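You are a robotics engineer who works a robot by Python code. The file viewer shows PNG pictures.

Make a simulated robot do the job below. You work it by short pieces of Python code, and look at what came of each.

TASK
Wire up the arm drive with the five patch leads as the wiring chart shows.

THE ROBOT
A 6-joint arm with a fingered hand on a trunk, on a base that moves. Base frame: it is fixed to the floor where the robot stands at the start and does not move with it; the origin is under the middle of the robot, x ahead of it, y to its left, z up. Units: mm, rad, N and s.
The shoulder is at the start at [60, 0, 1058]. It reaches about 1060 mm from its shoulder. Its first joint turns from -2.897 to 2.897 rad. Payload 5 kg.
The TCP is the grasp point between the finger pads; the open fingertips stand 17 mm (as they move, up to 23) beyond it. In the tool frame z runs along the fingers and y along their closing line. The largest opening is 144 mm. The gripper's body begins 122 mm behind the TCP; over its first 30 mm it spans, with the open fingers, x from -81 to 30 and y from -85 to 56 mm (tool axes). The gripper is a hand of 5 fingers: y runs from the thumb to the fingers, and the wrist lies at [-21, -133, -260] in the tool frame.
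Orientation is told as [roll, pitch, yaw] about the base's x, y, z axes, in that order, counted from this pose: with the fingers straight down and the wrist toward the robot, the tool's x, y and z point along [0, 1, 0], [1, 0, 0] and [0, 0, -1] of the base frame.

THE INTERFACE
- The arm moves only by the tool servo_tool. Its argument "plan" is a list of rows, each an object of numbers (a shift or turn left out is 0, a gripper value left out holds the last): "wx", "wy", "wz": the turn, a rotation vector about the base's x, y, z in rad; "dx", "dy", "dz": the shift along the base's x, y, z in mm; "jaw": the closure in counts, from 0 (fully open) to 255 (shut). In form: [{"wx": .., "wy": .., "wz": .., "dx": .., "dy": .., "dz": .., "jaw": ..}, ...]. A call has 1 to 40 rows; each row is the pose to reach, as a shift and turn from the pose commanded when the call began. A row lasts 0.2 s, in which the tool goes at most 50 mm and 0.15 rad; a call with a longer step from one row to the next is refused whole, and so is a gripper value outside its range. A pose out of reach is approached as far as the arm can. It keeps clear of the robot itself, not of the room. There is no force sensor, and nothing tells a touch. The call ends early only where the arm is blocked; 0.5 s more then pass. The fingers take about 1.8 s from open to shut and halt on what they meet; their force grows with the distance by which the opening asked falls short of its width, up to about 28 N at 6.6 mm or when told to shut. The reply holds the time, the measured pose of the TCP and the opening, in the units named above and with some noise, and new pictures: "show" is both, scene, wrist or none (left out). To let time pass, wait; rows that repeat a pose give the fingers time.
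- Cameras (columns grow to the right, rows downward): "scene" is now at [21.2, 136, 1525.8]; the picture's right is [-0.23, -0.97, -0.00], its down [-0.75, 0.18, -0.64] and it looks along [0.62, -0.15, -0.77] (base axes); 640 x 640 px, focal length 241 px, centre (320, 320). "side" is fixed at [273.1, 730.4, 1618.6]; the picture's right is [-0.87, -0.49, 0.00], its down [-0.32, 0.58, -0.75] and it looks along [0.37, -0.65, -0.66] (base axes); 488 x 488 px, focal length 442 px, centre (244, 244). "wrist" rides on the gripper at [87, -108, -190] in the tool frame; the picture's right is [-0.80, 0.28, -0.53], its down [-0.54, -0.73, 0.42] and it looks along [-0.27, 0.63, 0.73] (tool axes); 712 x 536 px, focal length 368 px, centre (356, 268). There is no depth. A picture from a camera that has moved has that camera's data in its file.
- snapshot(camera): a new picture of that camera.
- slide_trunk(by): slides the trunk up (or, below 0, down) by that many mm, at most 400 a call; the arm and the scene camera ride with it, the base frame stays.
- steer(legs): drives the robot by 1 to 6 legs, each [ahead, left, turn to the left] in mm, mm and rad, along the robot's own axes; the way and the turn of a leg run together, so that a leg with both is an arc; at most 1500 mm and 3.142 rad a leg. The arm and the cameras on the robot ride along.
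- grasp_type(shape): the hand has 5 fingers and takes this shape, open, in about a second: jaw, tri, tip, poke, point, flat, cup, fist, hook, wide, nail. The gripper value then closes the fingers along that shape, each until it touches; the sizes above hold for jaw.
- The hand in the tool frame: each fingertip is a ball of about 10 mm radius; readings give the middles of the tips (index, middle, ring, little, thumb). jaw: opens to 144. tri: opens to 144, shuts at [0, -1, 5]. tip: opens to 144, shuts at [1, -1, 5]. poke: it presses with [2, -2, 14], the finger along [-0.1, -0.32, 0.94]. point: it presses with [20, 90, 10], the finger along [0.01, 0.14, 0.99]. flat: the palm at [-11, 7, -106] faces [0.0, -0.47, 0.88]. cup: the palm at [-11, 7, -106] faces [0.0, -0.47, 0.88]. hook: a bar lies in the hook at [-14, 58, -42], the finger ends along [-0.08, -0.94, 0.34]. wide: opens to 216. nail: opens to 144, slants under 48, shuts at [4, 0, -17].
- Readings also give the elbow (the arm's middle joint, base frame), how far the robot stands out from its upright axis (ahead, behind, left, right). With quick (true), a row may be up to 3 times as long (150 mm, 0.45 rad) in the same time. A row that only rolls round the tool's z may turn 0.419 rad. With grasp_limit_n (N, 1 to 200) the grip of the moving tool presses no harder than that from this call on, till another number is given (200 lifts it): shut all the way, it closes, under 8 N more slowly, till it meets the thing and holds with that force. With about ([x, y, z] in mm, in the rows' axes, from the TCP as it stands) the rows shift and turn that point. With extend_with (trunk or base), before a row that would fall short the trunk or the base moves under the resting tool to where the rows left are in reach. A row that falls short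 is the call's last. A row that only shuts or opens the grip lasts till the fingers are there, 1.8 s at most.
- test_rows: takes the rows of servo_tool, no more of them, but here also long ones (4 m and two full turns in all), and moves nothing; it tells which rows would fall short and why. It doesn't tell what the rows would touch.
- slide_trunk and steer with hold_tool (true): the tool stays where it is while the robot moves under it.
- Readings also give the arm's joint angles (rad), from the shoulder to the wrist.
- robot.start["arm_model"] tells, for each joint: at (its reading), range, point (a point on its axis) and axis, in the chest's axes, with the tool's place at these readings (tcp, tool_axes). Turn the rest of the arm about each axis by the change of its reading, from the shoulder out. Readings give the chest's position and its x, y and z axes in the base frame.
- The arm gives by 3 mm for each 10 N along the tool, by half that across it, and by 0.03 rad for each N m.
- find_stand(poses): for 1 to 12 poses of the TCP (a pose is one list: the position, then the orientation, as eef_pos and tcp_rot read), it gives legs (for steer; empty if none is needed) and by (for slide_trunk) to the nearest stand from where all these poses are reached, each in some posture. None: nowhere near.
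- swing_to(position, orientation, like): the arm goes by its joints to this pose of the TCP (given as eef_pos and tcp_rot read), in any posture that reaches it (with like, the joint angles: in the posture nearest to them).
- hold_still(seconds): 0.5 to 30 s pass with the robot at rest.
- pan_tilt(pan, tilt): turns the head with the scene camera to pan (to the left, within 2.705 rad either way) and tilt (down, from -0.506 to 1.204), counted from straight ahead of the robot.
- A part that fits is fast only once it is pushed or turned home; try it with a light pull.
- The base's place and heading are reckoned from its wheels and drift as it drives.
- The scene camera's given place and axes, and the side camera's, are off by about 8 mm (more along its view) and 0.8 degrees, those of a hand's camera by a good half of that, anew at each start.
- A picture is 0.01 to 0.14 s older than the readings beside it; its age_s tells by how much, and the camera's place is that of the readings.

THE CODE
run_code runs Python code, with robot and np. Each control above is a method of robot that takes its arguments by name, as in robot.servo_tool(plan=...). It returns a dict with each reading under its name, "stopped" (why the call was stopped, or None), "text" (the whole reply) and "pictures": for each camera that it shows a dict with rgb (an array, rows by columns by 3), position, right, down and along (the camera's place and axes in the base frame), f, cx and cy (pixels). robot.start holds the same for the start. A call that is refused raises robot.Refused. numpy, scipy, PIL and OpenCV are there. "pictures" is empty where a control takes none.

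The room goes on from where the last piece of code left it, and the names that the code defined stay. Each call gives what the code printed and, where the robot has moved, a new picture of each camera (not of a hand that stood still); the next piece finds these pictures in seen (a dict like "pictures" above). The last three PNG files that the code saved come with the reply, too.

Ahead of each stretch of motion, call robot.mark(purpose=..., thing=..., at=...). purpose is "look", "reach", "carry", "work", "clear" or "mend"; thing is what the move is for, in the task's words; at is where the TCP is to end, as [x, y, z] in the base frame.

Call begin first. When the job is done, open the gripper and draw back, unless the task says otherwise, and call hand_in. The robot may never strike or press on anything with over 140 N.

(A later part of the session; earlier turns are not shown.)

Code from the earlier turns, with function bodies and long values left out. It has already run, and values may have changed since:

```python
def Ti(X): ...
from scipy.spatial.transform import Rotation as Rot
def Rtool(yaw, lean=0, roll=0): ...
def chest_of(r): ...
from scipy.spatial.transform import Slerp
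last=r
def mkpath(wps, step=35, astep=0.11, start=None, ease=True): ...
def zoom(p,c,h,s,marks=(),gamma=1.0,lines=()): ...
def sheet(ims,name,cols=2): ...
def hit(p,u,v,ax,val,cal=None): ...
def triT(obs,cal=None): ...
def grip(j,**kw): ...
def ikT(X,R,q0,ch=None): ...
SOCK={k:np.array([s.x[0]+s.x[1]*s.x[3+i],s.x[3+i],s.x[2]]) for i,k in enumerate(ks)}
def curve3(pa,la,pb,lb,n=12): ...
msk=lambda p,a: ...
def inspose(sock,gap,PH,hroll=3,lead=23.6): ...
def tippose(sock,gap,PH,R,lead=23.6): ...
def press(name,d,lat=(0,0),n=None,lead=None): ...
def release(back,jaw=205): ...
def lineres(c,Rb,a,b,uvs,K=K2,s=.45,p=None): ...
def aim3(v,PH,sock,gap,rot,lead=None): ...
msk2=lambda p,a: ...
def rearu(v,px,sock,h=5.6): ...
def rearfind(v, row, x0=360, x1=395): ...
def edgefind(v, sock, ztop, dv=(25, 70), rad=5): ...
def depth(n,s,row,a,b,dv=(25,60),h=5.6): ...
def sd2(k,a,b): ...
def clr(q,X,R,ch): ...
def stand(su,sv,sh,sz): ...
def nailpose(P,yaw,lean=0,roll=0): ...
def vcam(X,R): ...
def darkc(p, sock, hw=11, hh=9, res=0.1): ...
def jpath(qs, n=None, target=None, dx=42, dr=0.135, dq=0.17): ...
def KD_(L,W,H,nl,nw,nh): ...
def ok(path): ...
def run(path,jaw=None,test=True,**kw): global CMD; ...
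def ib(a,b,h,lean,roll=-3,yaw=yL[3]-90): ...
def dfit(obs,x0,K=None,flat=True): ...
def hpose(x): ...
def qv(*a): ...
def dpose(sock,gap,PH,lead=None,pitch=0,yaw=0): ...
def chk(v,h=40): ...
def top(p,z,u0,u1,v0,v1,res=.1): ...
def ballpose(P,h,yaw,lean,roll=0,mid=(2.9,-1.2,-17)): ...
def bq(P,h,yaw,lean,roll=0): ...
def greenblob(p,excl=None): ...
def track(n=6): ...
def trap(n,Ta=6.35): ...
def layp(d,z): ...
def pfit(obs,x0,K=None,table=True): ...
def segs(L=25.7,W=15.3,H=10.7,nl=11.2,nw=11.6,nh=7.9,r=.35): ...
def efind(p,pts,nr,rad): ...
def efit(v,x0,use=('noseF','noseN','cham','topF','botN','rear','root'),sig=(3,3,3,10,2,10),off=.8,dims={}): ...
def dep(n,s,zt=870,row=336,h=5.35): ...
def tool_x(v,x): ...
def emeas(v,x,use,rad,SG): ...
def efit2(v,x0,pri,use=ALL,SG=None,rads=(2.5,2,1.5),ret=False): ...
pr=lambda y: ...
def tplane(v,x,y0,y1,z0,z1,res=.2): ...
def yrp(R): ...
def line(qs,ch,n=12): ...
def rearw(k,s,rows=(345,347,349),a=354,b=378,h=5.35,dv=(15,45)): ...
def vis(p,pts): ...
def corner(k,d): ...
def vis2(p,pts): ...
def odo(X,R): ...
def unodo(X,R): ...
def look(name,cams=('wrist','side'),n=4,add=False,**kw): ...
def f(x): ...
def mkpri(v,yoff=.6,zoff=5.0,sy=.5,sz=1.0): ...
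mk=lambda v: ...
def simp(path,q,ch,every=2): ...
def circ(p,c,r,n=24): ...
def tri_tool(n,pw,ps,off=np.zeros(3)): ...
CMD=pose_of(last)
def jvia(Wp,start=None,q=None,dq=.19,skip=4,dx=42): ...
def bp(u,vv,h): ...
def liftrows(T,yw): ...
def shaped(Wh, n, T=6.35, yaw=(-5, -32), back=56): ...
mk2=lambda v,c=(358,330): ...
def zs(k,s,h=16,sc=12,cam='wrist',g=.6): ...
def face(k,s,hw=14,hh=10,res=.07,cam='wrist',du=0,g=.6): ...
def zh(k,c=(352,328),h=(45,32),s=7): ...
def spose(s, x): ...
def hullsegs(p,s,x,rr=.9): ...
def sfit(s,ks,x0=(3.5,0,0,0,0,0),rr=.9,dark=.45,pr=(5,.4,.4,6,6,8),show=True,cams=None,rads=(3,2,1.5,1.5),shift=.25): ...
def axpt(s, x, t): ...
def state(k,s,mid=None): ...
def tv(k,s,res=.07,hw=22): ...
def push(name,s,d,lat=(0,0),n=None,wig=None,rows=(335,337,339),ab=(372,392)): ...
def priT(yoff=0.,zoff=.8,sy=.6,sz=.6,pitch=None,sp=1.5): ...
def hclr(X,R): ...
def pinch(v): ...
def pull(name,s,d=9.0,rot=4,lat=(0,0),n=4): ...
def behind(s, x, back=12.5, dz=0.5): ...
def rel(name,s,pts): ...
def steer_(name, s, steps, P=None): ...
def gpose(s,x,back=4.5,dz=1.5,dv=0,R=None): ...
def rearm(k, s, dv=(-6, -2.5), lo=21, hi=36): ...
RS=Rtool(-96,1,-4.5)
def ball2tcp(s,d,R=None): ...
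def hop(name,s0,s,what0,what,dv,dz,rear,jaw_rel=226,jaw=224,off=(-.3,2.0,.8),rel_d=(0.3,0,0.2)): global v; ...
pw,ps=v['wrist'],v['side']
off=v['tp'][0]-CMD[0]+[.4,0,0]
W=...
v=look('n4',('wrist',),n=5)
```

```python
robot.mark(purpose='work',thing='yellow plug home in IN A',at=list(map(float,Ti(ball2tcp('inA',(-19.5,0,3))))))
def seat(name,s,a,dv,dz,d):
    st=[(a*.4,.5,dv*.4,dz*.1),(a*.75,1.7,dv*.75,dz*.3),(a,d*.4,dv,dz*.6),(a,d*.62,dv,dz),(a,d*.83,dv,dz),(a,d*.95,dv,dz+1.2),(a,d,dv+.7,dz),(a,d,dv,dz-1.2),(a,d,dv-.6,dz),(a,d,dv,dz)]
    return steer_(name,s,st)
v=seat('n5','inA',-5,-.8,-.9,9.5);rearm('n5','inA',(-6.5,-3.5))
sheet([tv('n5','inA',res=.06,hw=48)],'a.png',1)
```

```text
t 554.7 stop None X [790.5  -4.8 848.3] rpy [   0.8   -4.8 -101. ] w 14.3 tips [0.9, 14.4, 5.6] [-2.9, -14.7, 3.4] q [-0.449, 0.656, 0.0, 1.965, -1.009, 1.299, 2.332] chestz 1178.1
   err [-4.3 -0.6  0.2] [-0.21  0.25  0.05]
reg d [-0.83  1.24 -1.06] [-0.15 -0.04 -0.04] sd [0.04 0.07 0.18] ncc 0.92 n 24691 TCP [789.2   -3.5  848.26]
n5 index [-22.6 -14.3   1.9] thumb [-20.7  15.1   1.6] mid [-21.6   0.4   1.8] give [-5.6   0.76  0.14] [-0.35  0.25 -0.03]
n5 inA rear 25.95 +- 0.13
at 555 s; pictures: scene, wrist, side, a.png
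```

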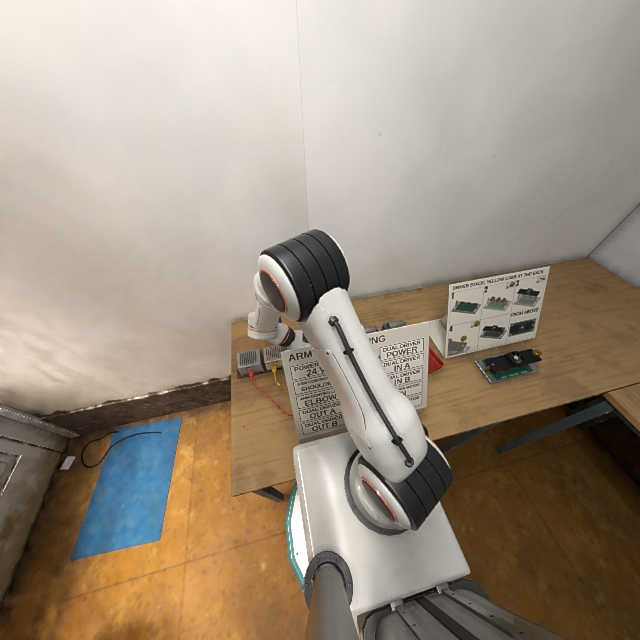

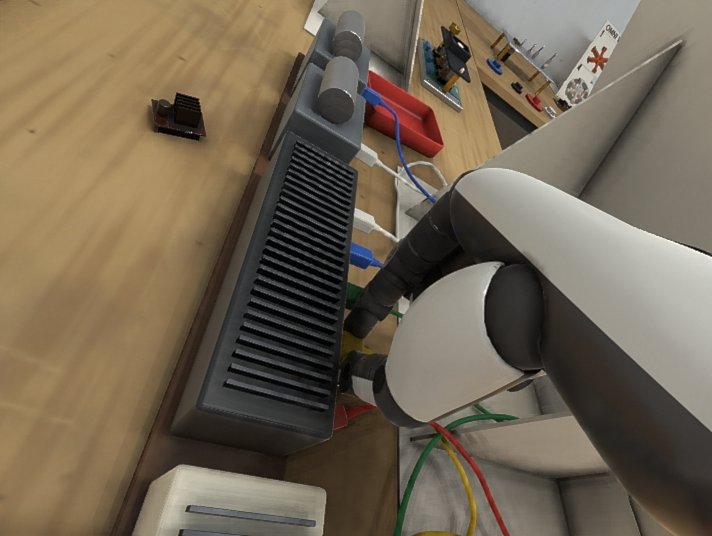

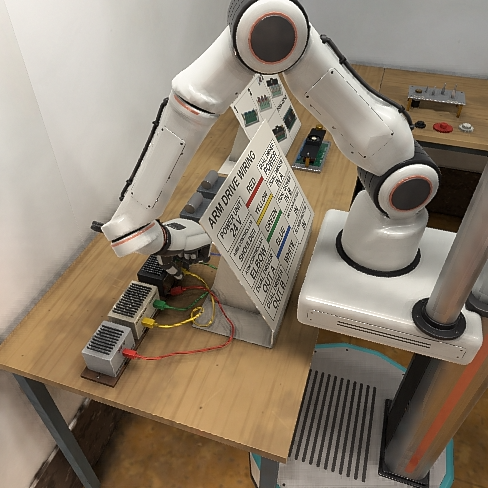

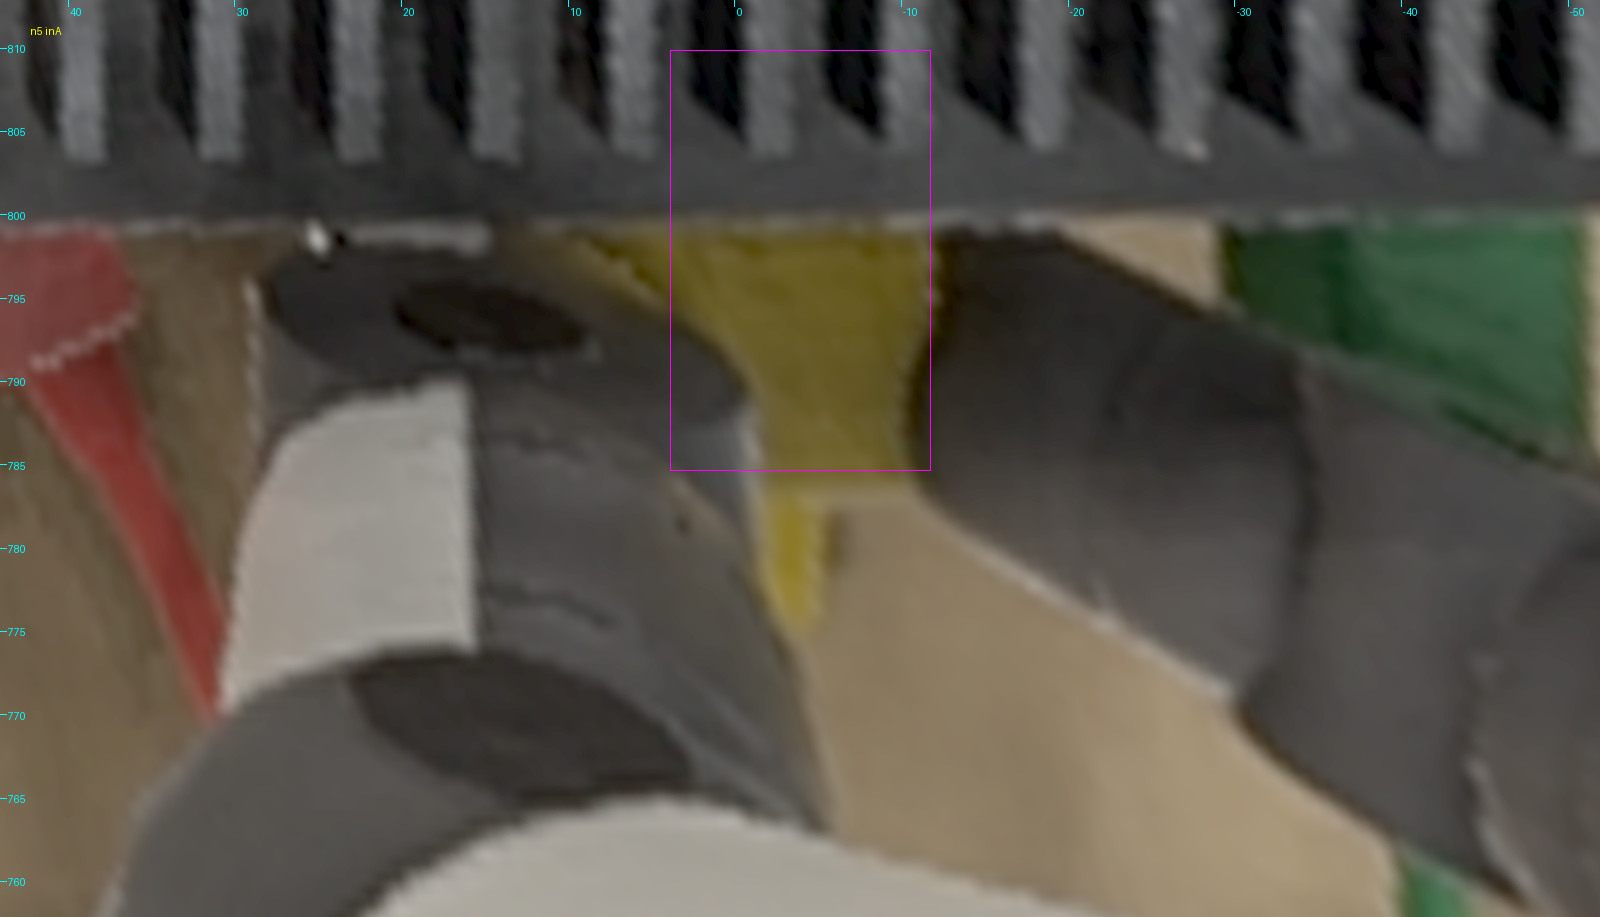

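```python
v=rel('n6','inA',[(.8,0,.8),(1.8,0,1.2),(2.4,0,2.2),(2.4,.7,1.0),(2.4,0,-.2),(2.4,-.6,1.0),(2.4,0,1.0)]);rearm('n6','inA',(-6.5,-3.5))
sheet([tv('n5','inA',res=.066,hw=30),tv('n6','inA',res=.066,hw=30)],'a.png',2)
```

```text
t 556.1 stop None X [792.2  -4.  849.6] rpy [   0.7   -4.8 -101.1] w 14.2 tips [0.9, 14.4, 5.6] [-0.9, -15.0, 2.7] q [-0.447, 0.66, 0.0, 1.955, -1.009, 1.306, 2.323] chestz 1178.1
   err [-5.   0.2  0.5] [-0.26  0.31 -0.07]
reg d [-0.    1.81 -0.77] [-0.17 -0.04  0.03] sd [0.04 0.07 0.19] ncc 0.92 n 25212 TCP [791.89  -2.56 848.94]
n6 index [-19.9 -13.4   2.6] thumb [-16.  16.   3.] mid [-18.    1.3   2.8] give [-5.31  1.67 -0.18] [-0.38  0.35 -0.06]
n6 inA rear 23.77 +- 0.07
at 556 s; pictures: scene, wrist, side, a.png
```

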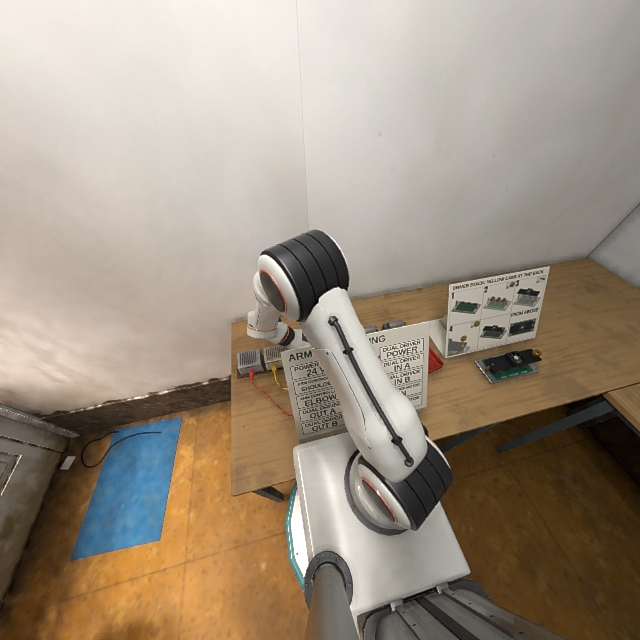

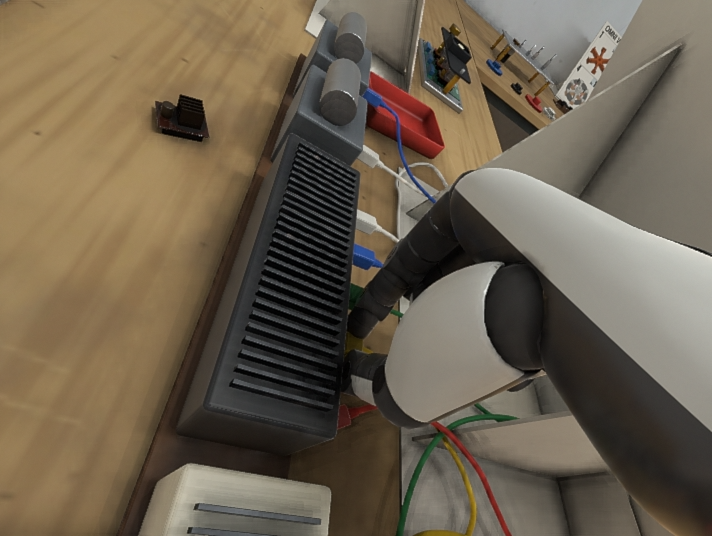

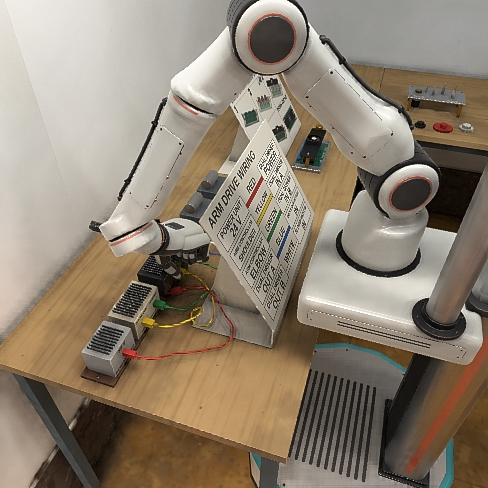

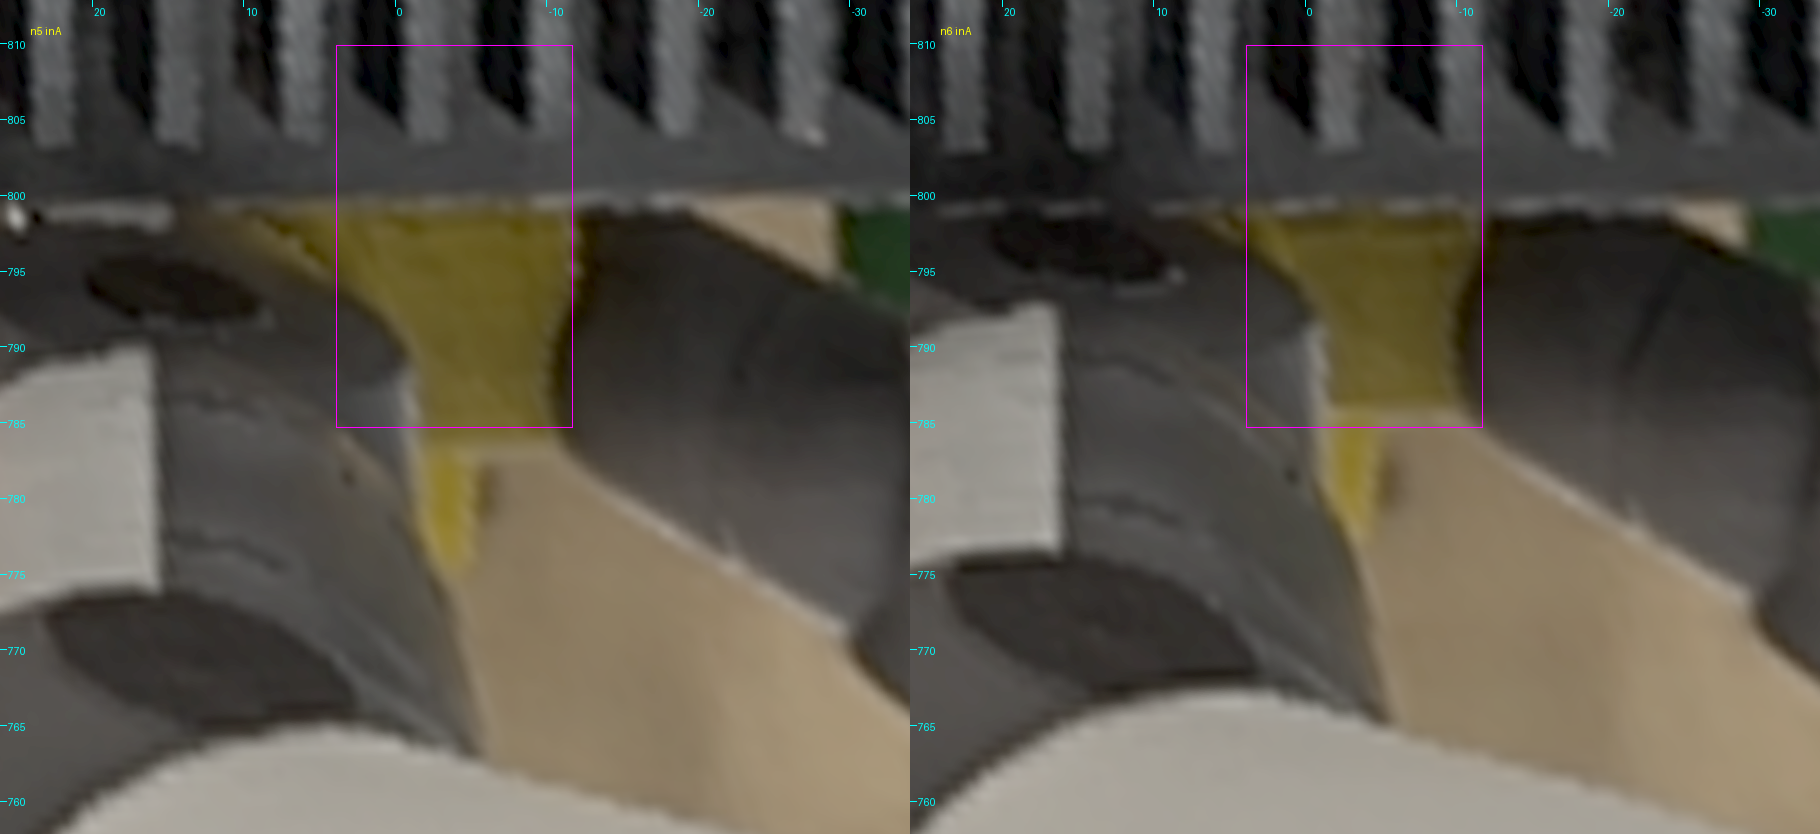

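```python
v=pull('n7','inA',7.8,3,(-.9,0));rearm('n7','inA',(-6.5,-3.5))
def hop(name,s0,s,what0,what,dv,dz,rear,jaw_rel=222,jaw=222,off=(-.3,1.9,.7),rel_d=(0.3,0,0.2),up=22,mids=()):
    global v
    off=np.array(off);Xe=ball2tcp(s,(-rear-4.5,dv,dz))
    robot.mark(purpose='clear',thing=what0,at=list(map(float,Ti(ball2tcp(s0,(-40,0,up))))))
    X,R=CMD;X=X+rel_d
    run((CMD,[(X,R)]*4),jaw=[jaw_rel]*4,test=False)
    robot.mark(purpose='reach',thing=what,at=list(map(float,Ti(ball2tcp(s,(-rear+5,dv,dz))))))
    sg=np.sign(SOCK[s0][1]-SOCK[s][1]);Rm=Slerp([0,1],Rot.from_matrix([R,RS]))([.6]).as_matrix()[0]
    W=[(X+[-9,0,3],R),(ball2tcp(s0,(-38,0,up-4),Rm)-off,Rm),(ball2tcp(s0,(-41,-10*sg,up))-off,RS)]+list(mids)+[(ball2tcp(s,(-42,dv+4*sg,up))-off,RS),(ball2tcp(s,(-42.5,dv,up-7))-off,RS),(ball2tcp(s,(-41,dv,dz+1.5))-off,RS),(Xe-off,RS)]
    path=mkpath(W,step=11,start=CMD);ch=chest_of(last);q=np.array(last['joint angles']);m=[]
    for Xp,Rp in path[1]: q,e=ikT(Xp,Rp,q,ch);c=clr(q,Xp,Rp,ch);m.append((c['chart1'][1],c['chart1'][2],hclr(Xp,Rp)))
    m=np.min(m,0);print('clear',m,len(path[1]));assert m[0]>=62 and m[2]>18
    run(path,jaw=jaw)
    v=look(name,('wrist',),n=5);state(name,s);return v
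ch=chest_of(last);q=np.array(last['joint angles'])
for s in ('inB','outA','outB','m1','m2'):
    for z in (3,22):
        Xs=ball2tcp(s,(-42.5,0,z));qq,e=ikT(Xs,RS,q,ch);c=clr(qq,Xs,RS,ch);print(s,z,c['chart1'],hclr(Xs,RS))
```

```text
t 557.3 stop None X [790.2  -3.2 849.8] rpy [  0.7  -4.5 -97.8] w 14.2 tips [1.5, 14.2, 5.2] [1.3, -15.7, 3.1] q [-0.457, 0.637, 0.0, 1.997, -1.03, 1.262, 2.332] chestz 1177.0
   err [0.8 2.  0.7] [0.07 0.25 0.26]
reg d [-0.55  1.4  -0.09] [-0.11 -0.05 -0.11] sd [0.04 0.08 0.18] ncc 0.91 n 26265 TCP [789.54  -2.35 849.48]
n7 index [-20.8 -13.1   3.5] thumb [-16.9  16.6   3.2] mid [-18.8   1.8   3.3] give [0.14 2.86 0.36] [-0.08  0.22  0.09]
n7 inA rear 23.89 +- 1.07
inB 3 (292, 60, 78, 200) 37
inB 22 (299, 66, 75, 193) 28
outA 3 (293, 61, 78, 201) 37
outA 22 (300, 67, 75, 193) 28
outB 3 (293, 62, 78, 201) 38
outB 22 (300, 68, 75, 194) 29
m1 3 (294, 63, 79, 202) 39
m1 22 (301, 69, 76, 194) 29
m2 3 (292, 63, 80, 203) 49
m2 22 (299, 69, 77, 196) 40
at 557 s; pictures: scene, wrist, side
```

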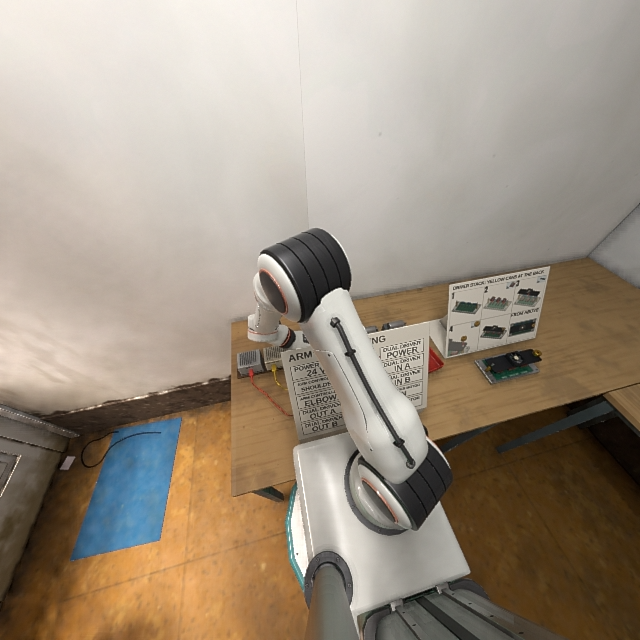

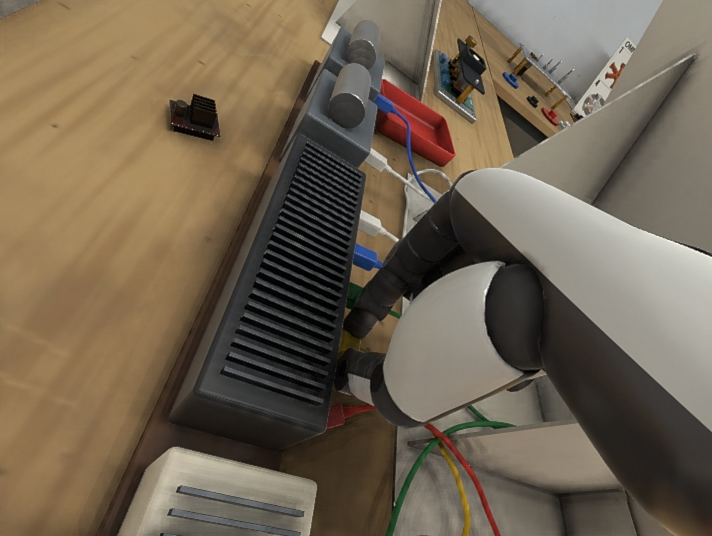

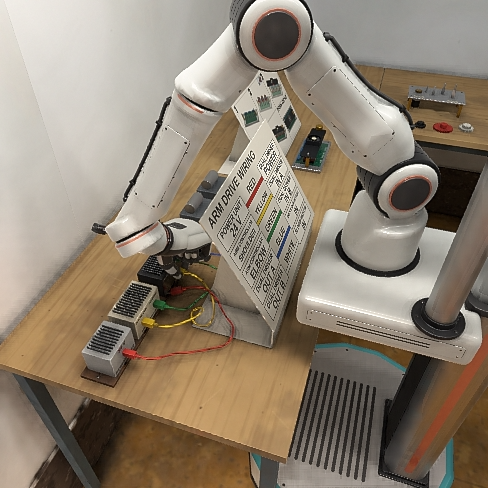

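```python
RB=Rtool(-96,-2,-4.5)
def hop(name,s0,s,what0,what,dv,dz,rear,jaw_rel=219,jaw=226,off=(-.3,1.9,.7),rel_d=(0.3,0,0.2),up=22,mids=()):
    global v
    off=np.array(off);B=lambda s_,d_:(ball2tcp(s_,d_,RB)-off,RB);sg=np.sign(SOCK[s0][1]-SOCK[s][1])
    X,R=CMD;X=X+rel_d;Rm=Slerp([0,1],Rot.from_matrix([R,RB]))([.3]).as_matrix()[0]
    W=[(X+[-9,0,3],Rm),B(s0,(-38,0,up-4)),B(s0,(-41,-10*sg,up))]+list(mids)+[B(s,(-42,dv+4*sg,up)),B(s,(-42.5,dv,up-7)),B(s,(-41,dv,dz+1.5)),(ball2tcp(s,(-rear-5.5,dv,dz))-off,RS)]
    path=mkpath(W,step=11,start=(X,R));ch=chest_of(last);q=np.array(last['joint angles']);m=[]
    for Xp,Rp in path[1]: q,e=ikT(Xp,Rp,q,ch);c=clr(q,Xp,Rp,ch);m.append((c['chart1'][1],c['chart1'][2],hclr(Xp,Rp)))
    m=np.min(m,0);print('clear',m,len(path[1]));assert m[0]>=62 and m[2]>18
    robot.mark(purpose='clear',thing=what0,at=list(map(float,Ti(ball2tcp(s0,(-40,0,up))))))
    run((CMD,[(X,R)]*3),jaw=[jaw_rel]*3,test=False)
    robot.mark(purpose='reach',thing=what,at=list(map(float,Ti(ball2tcp(s,(-rear+5,dv,dz))))))
    n=len(path[1]);run(path,jaw=[jaw_rel if i<3 else jaw for i in range(n)])
    v=look(name,('wrist',),n=5);state(name,s);return v
v=hop('n8','inA','inB','yellow plug in IN A','green plug in IN B, to press it home',-.7,3,28.7,rel_d=(.4,1.3,.2))
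rearm('n8','inA',(-6,-4));rearm('n8','inB',(-6,-4))
sheet([tv('n8','inB',res=.06,hw=52)],'a.png',1)
```

```text
clear [67 86 36] 10
t 558.4 stop None X [789.3  -5.1 850.4] rpy [  0.6  -4.6 -98. ] w 22.8 tips [1.6, 18.5, 5.2] [2.1, -18.8, 3.1] q [-0.457, 0.637, 0.0, 1.995, -1.03, 1.267, 2.332] chestz 1177.0
   err [-0.5 -1.2  1.1] [-0.03  0.38  0.07]
test: every row is in reach
t 560.9 stop None X [775.5 -46.1 849.2] rpy [  0.7  -4.3 -96.3] w 16.2 tips [1.0, 18.6, 4.9] [-0.1, -19.1, 4.1] q [-0.387, 0.581, 0.0, 2.108, -1.086, 1.171, 2.367] chestz 1177.0
   err [0.  0.6 0.3] [ 0.23  0.23 -0.2 ]
reg d [-1.25  1.63 -0.96] [-0.13 -0.01  0.04] sd [0.06 0.09 0.13] ncc 0.91 n 24764 TCP [774.91 -44.66 848.7 ]
n8 index [-36.4 -19.6   3.3] thumb [-33.4  17.9   1.2] mid [-34.9  -0.8   2.2] give [-0.6   2.08 -0.18] [ 0.11  0.21 -0.18]
n8 inA rear 23.89 +- 0.12
n8 inB rear 28.78 +- 0.09
at 561 s; pictures: scene, wrist, side, a.png
```

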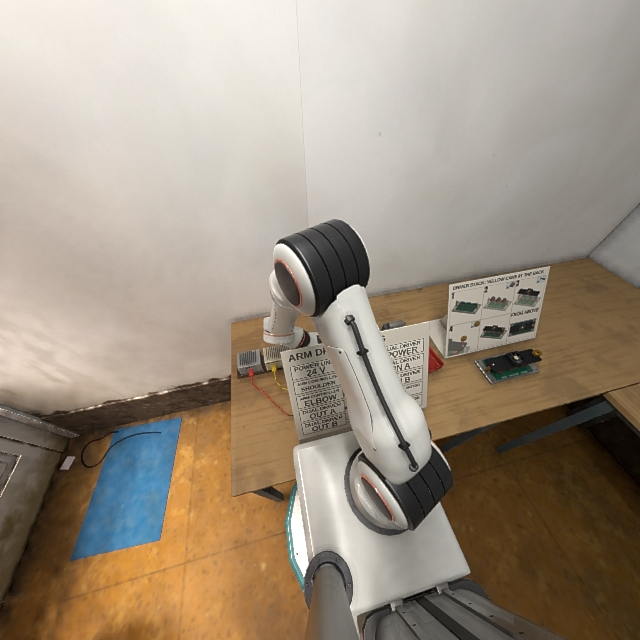

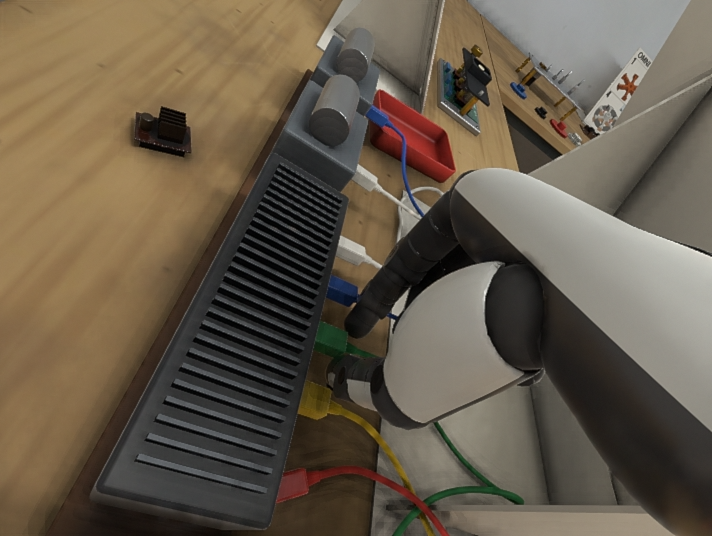

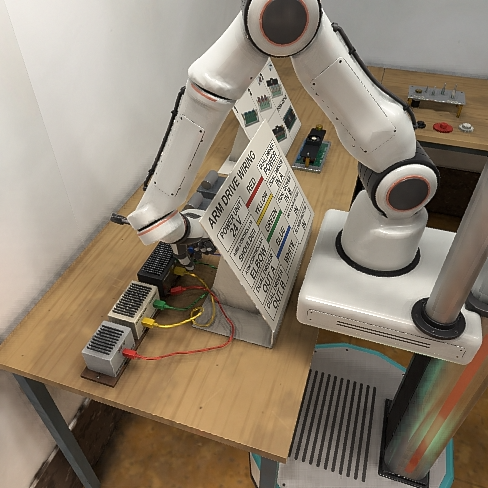

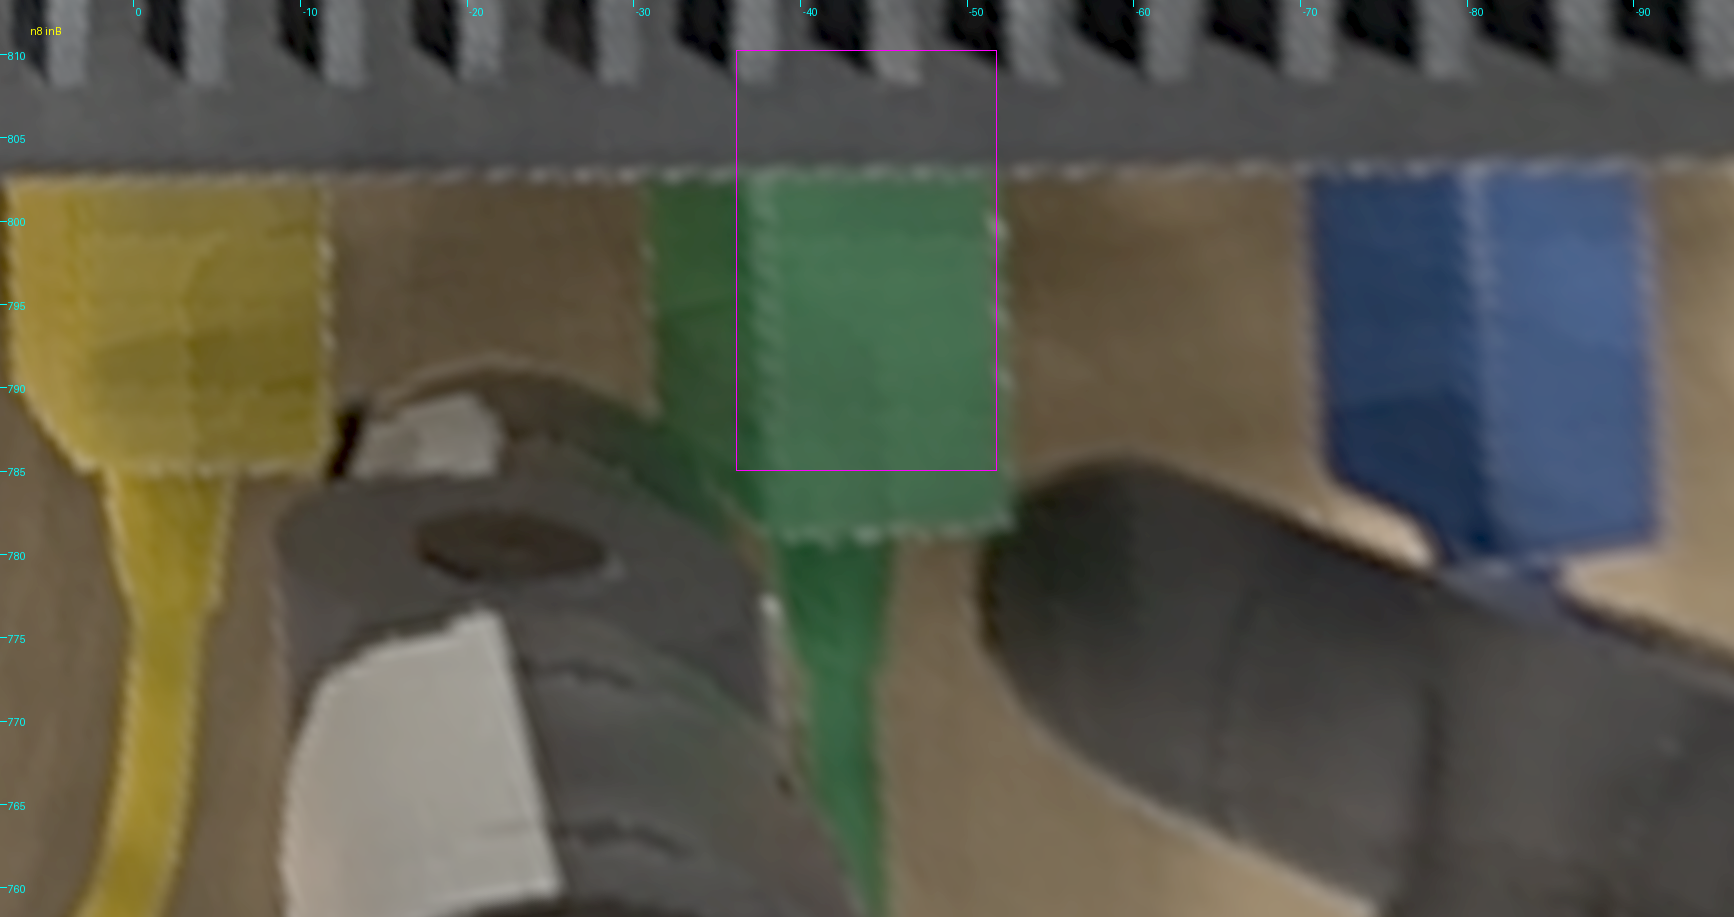

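```python
def slidein(name,s,u0,u1,dv,dz,jaw=226,dv1=None):
    global v
    off=v['tp'][0]-CMD[0];dv1=dv if dv1 is None else dv1;n=int(np.ceil((u1-u0)/2.8))
    W=[(ball2tcp(s,(u0+(u1-u0)*(i+1)/n,dv+(dv1-dv)*max(0,(i+1)/n-.4)/.6,dz))-off,RS) for i in range(n)]
    run((CMD,W+[W[-1]]),jaw=jaw,test=False);grip(255)
    v=look(name,('wrist',),n=5);state(name,s);return v
v=slidein('n9','inB',-34.9,-23.7,-1.1,3.0)
rearm('n9','inA',(-3,0));rearm('n9','inB',(-7,-4.5))
sheet([tv('n9','inB',res=.06,hw=52)],'a.png',1)
```

```text
t 562.3 stop None X [787.5 -46.7 851.6] rpy [  1.   -4.4 -96.3] w 18.7 tips [1.0, 18.6, 4.9] [0.0, -20.4, 4.0] q [-0.379, 0.593, 0.0, 2.08, -1.094, 1.18, 2.353] chestz 1177.0
   err [1.1 0.5 1.8] [ 0.14 -0.04 -0.23]
t 563.2 stop None X [787.  -46.8 851.6] rpy [  1.   -4.4 -96.3] w 16.3 tips [2.2, 13.0, 6.0] [-0.1, -17.8, 2.4] q [-0.379, 0.593, 0.0, 2.082, -1.094, 1.18, 2.354] chestz 1177.0
   err [0.7 0.4 1.8] [ 0.14 -0.04 -0.23]
reg d [-0.99  1.55 -0.47] [-0.14 -0.06  0.01] sd [0.05 0.08 0.13] ncc 0.91 n 26958 TCP [786.35 -45.77 850.32]
n9 index [-23.1 -15.4   3.4] thumb [-22.1  15.7   4.5] mid [-22.6   0.1   4. ] give [0.03 1.45 0.55] [-0.03 -0.14 -0.18]
n9 inA rear 24.01 +- 0.47
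n9 inB rear 28.11 +- 0.07
at 563 s; pictures: scene, wrist, side, a.png
```

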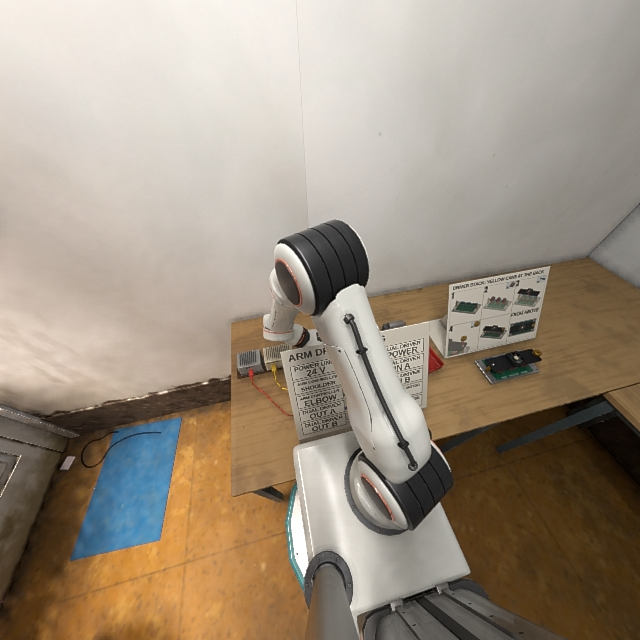

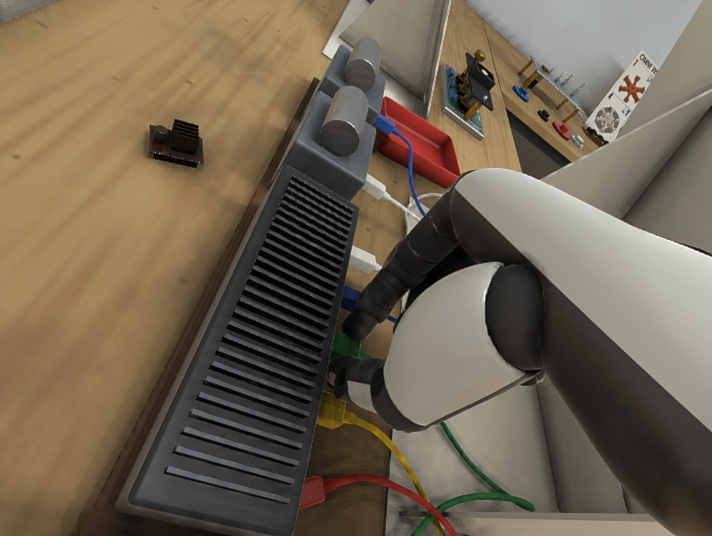

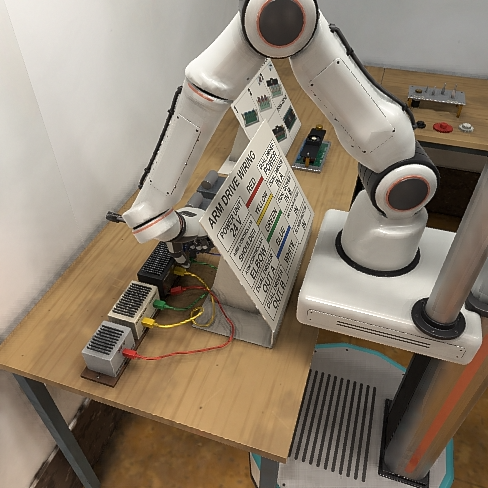

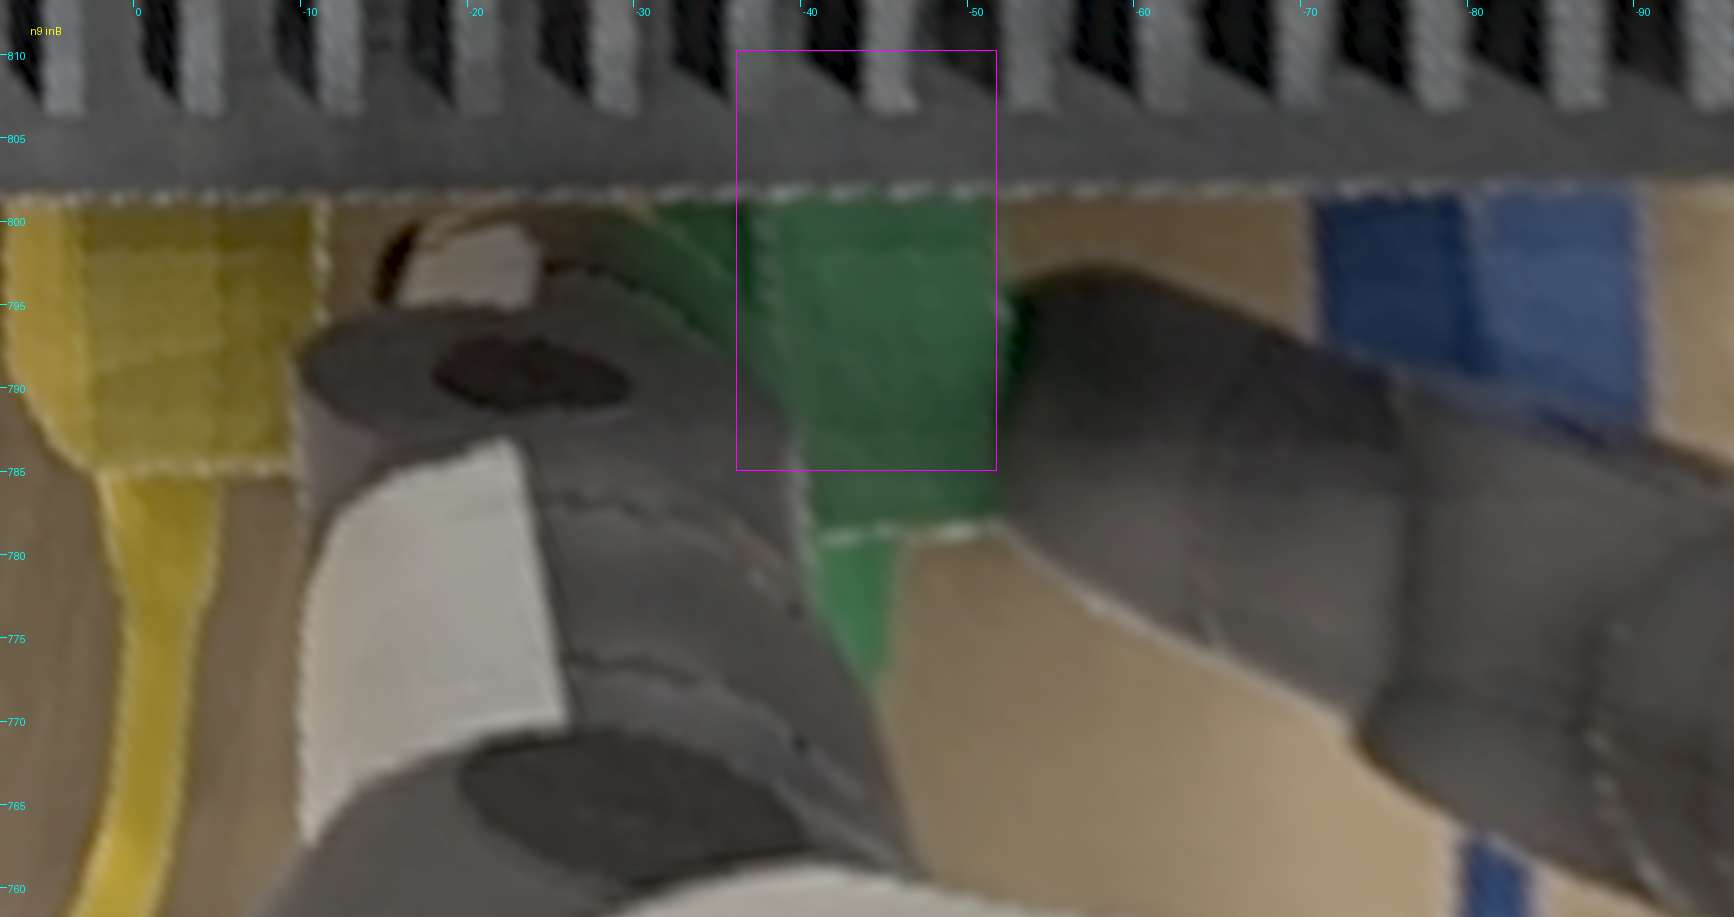

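```python
robot.mark(purpose='work',thing='green plug home in IN B',at=list(map(float,Ti(ball2tcp('inB',(-18.5,0,3))))))
v=seat('n10','inB',-4,-.6,-.3,10.2);rearm('n10','inB',(-6.5,-3.5));rearm('n10','inA',(-1,2))
sheet([tv('n10','inB',res=.06,hw=52)],'a.png',1)
```

```text
t 565.6 stop None X [791.7 -47.2 851. ] rpy [   0.7   -4.7 -100.2] w 13.9 tips [1.4, 13.0, 4.2] [-1.9, -17.0, 3.1] q [-0.368, 0.625, 0.0, 2.023, -1.061, 1.237, 2.33] chestz 1178.0
   err [-4.7 -1.5  1.5] [-0.14  0.34 -0.1 ]
reg d [-0.67  1.89 -0.96] [-0.13 -0.06  0.05] sd [0.05 0.09 0.15] ncc 0.91 n 26135 TCP [791.51 -45.01 850.03]
n10 index [-19.7 -14.4   5. ] thumb [-17.7  15.7   3.5] mid [-18.7   0.7   4.2] give [-4.95  0.77  0.56] [-0.33  0.34 -0.05]
n10 inB rear 24.46 +- 0.11
n10 inA rear 25.43 +- 0.66
at 566 s; pictures: scene, wrist, side, a.png
```

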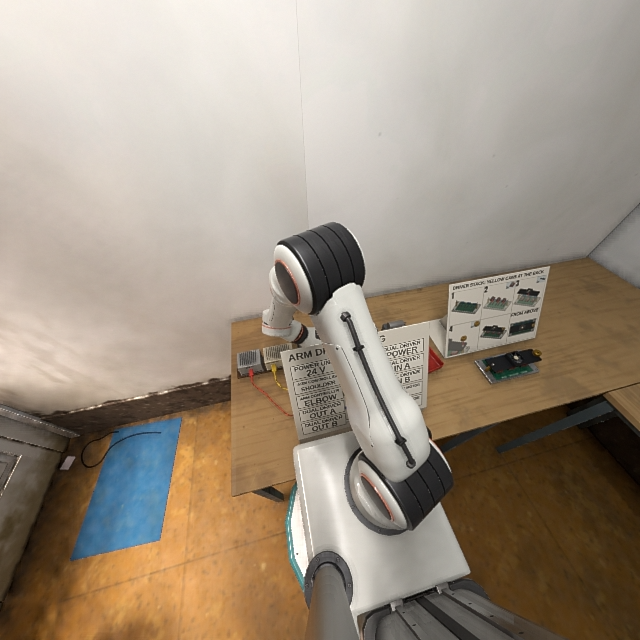

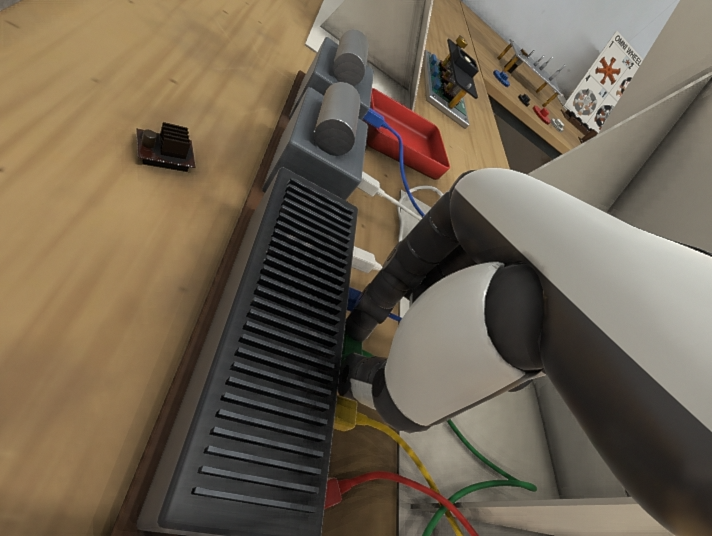

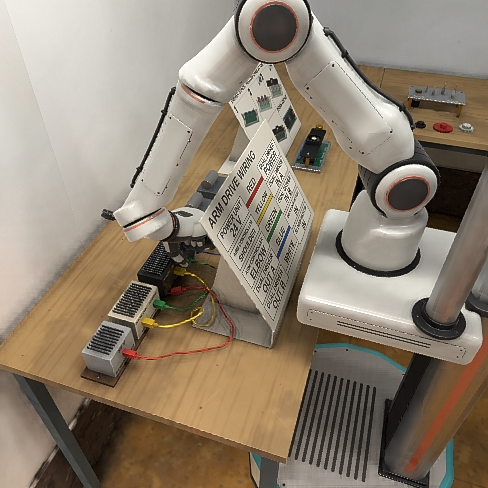

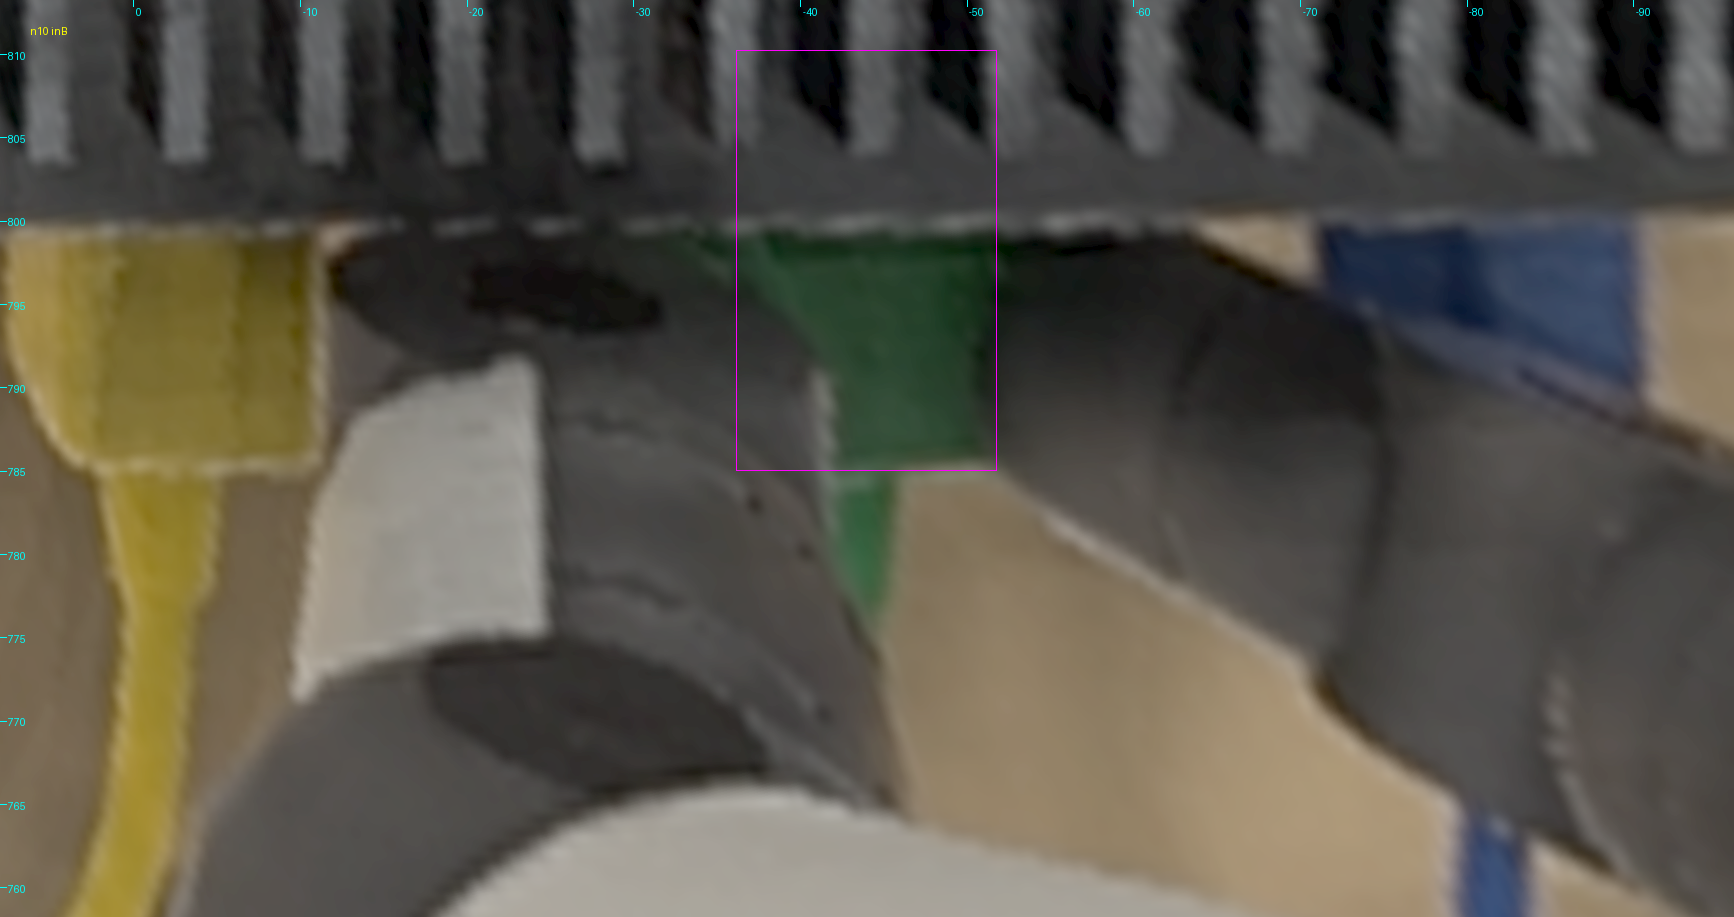

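```python
v=rel('n11','inB',[(1.0,0,-.3),(1.8,0,-1.4),(1.8,.6,-.5),(1.8,0,.6),(1.8,-.5,-.5),(1.8,0,-.5)]);rearm('n11','inB',(-6.5,-3.5));rearm('n11','inA',(-6.5,-3.5));rearm('n10','inA',(-6.5,-3.5))
sheet([tv('n11','inB',res=.06,hw=52)],'a.png',1)
```

```text
t 566.9 stop None X [793.1 -45.5 850.6] rpy [   0.7   -4.8 -100.2] w 13.9 tips [1.4, 13.0, 4.2] [-1.0, -17.7, 2.8] q [-0.367, 0.627, 0.0, 2.018, -1.059, 1.239, 2.325] chestz 1178.0
   err [-5.2  0.3  1.6] [-0.2   0.35 -0.1 ]
reg d [-0.66  1.22 -0.69] [-0.12 -0.03  0.01] sd [0.04 0.09 0.13] ncc 0.91 n 26192 TCP [792.05 -44.47 850.06]
n11 index [-19.1 -13.9   5. ] thumb [-16.1  16.8   3.8] mid [-17.6   1.5   4.4] give [-6.21  1.28  1.09] [-0.29  0.45 -0.1 ]
n11 inB rear 24.31 +- 0.43
n11 inA rear 24.16 +- 0.57
n10 inA rear 23.96 +- 0.21
at 567 s; pictures: scene, wrist, side, a.png
```

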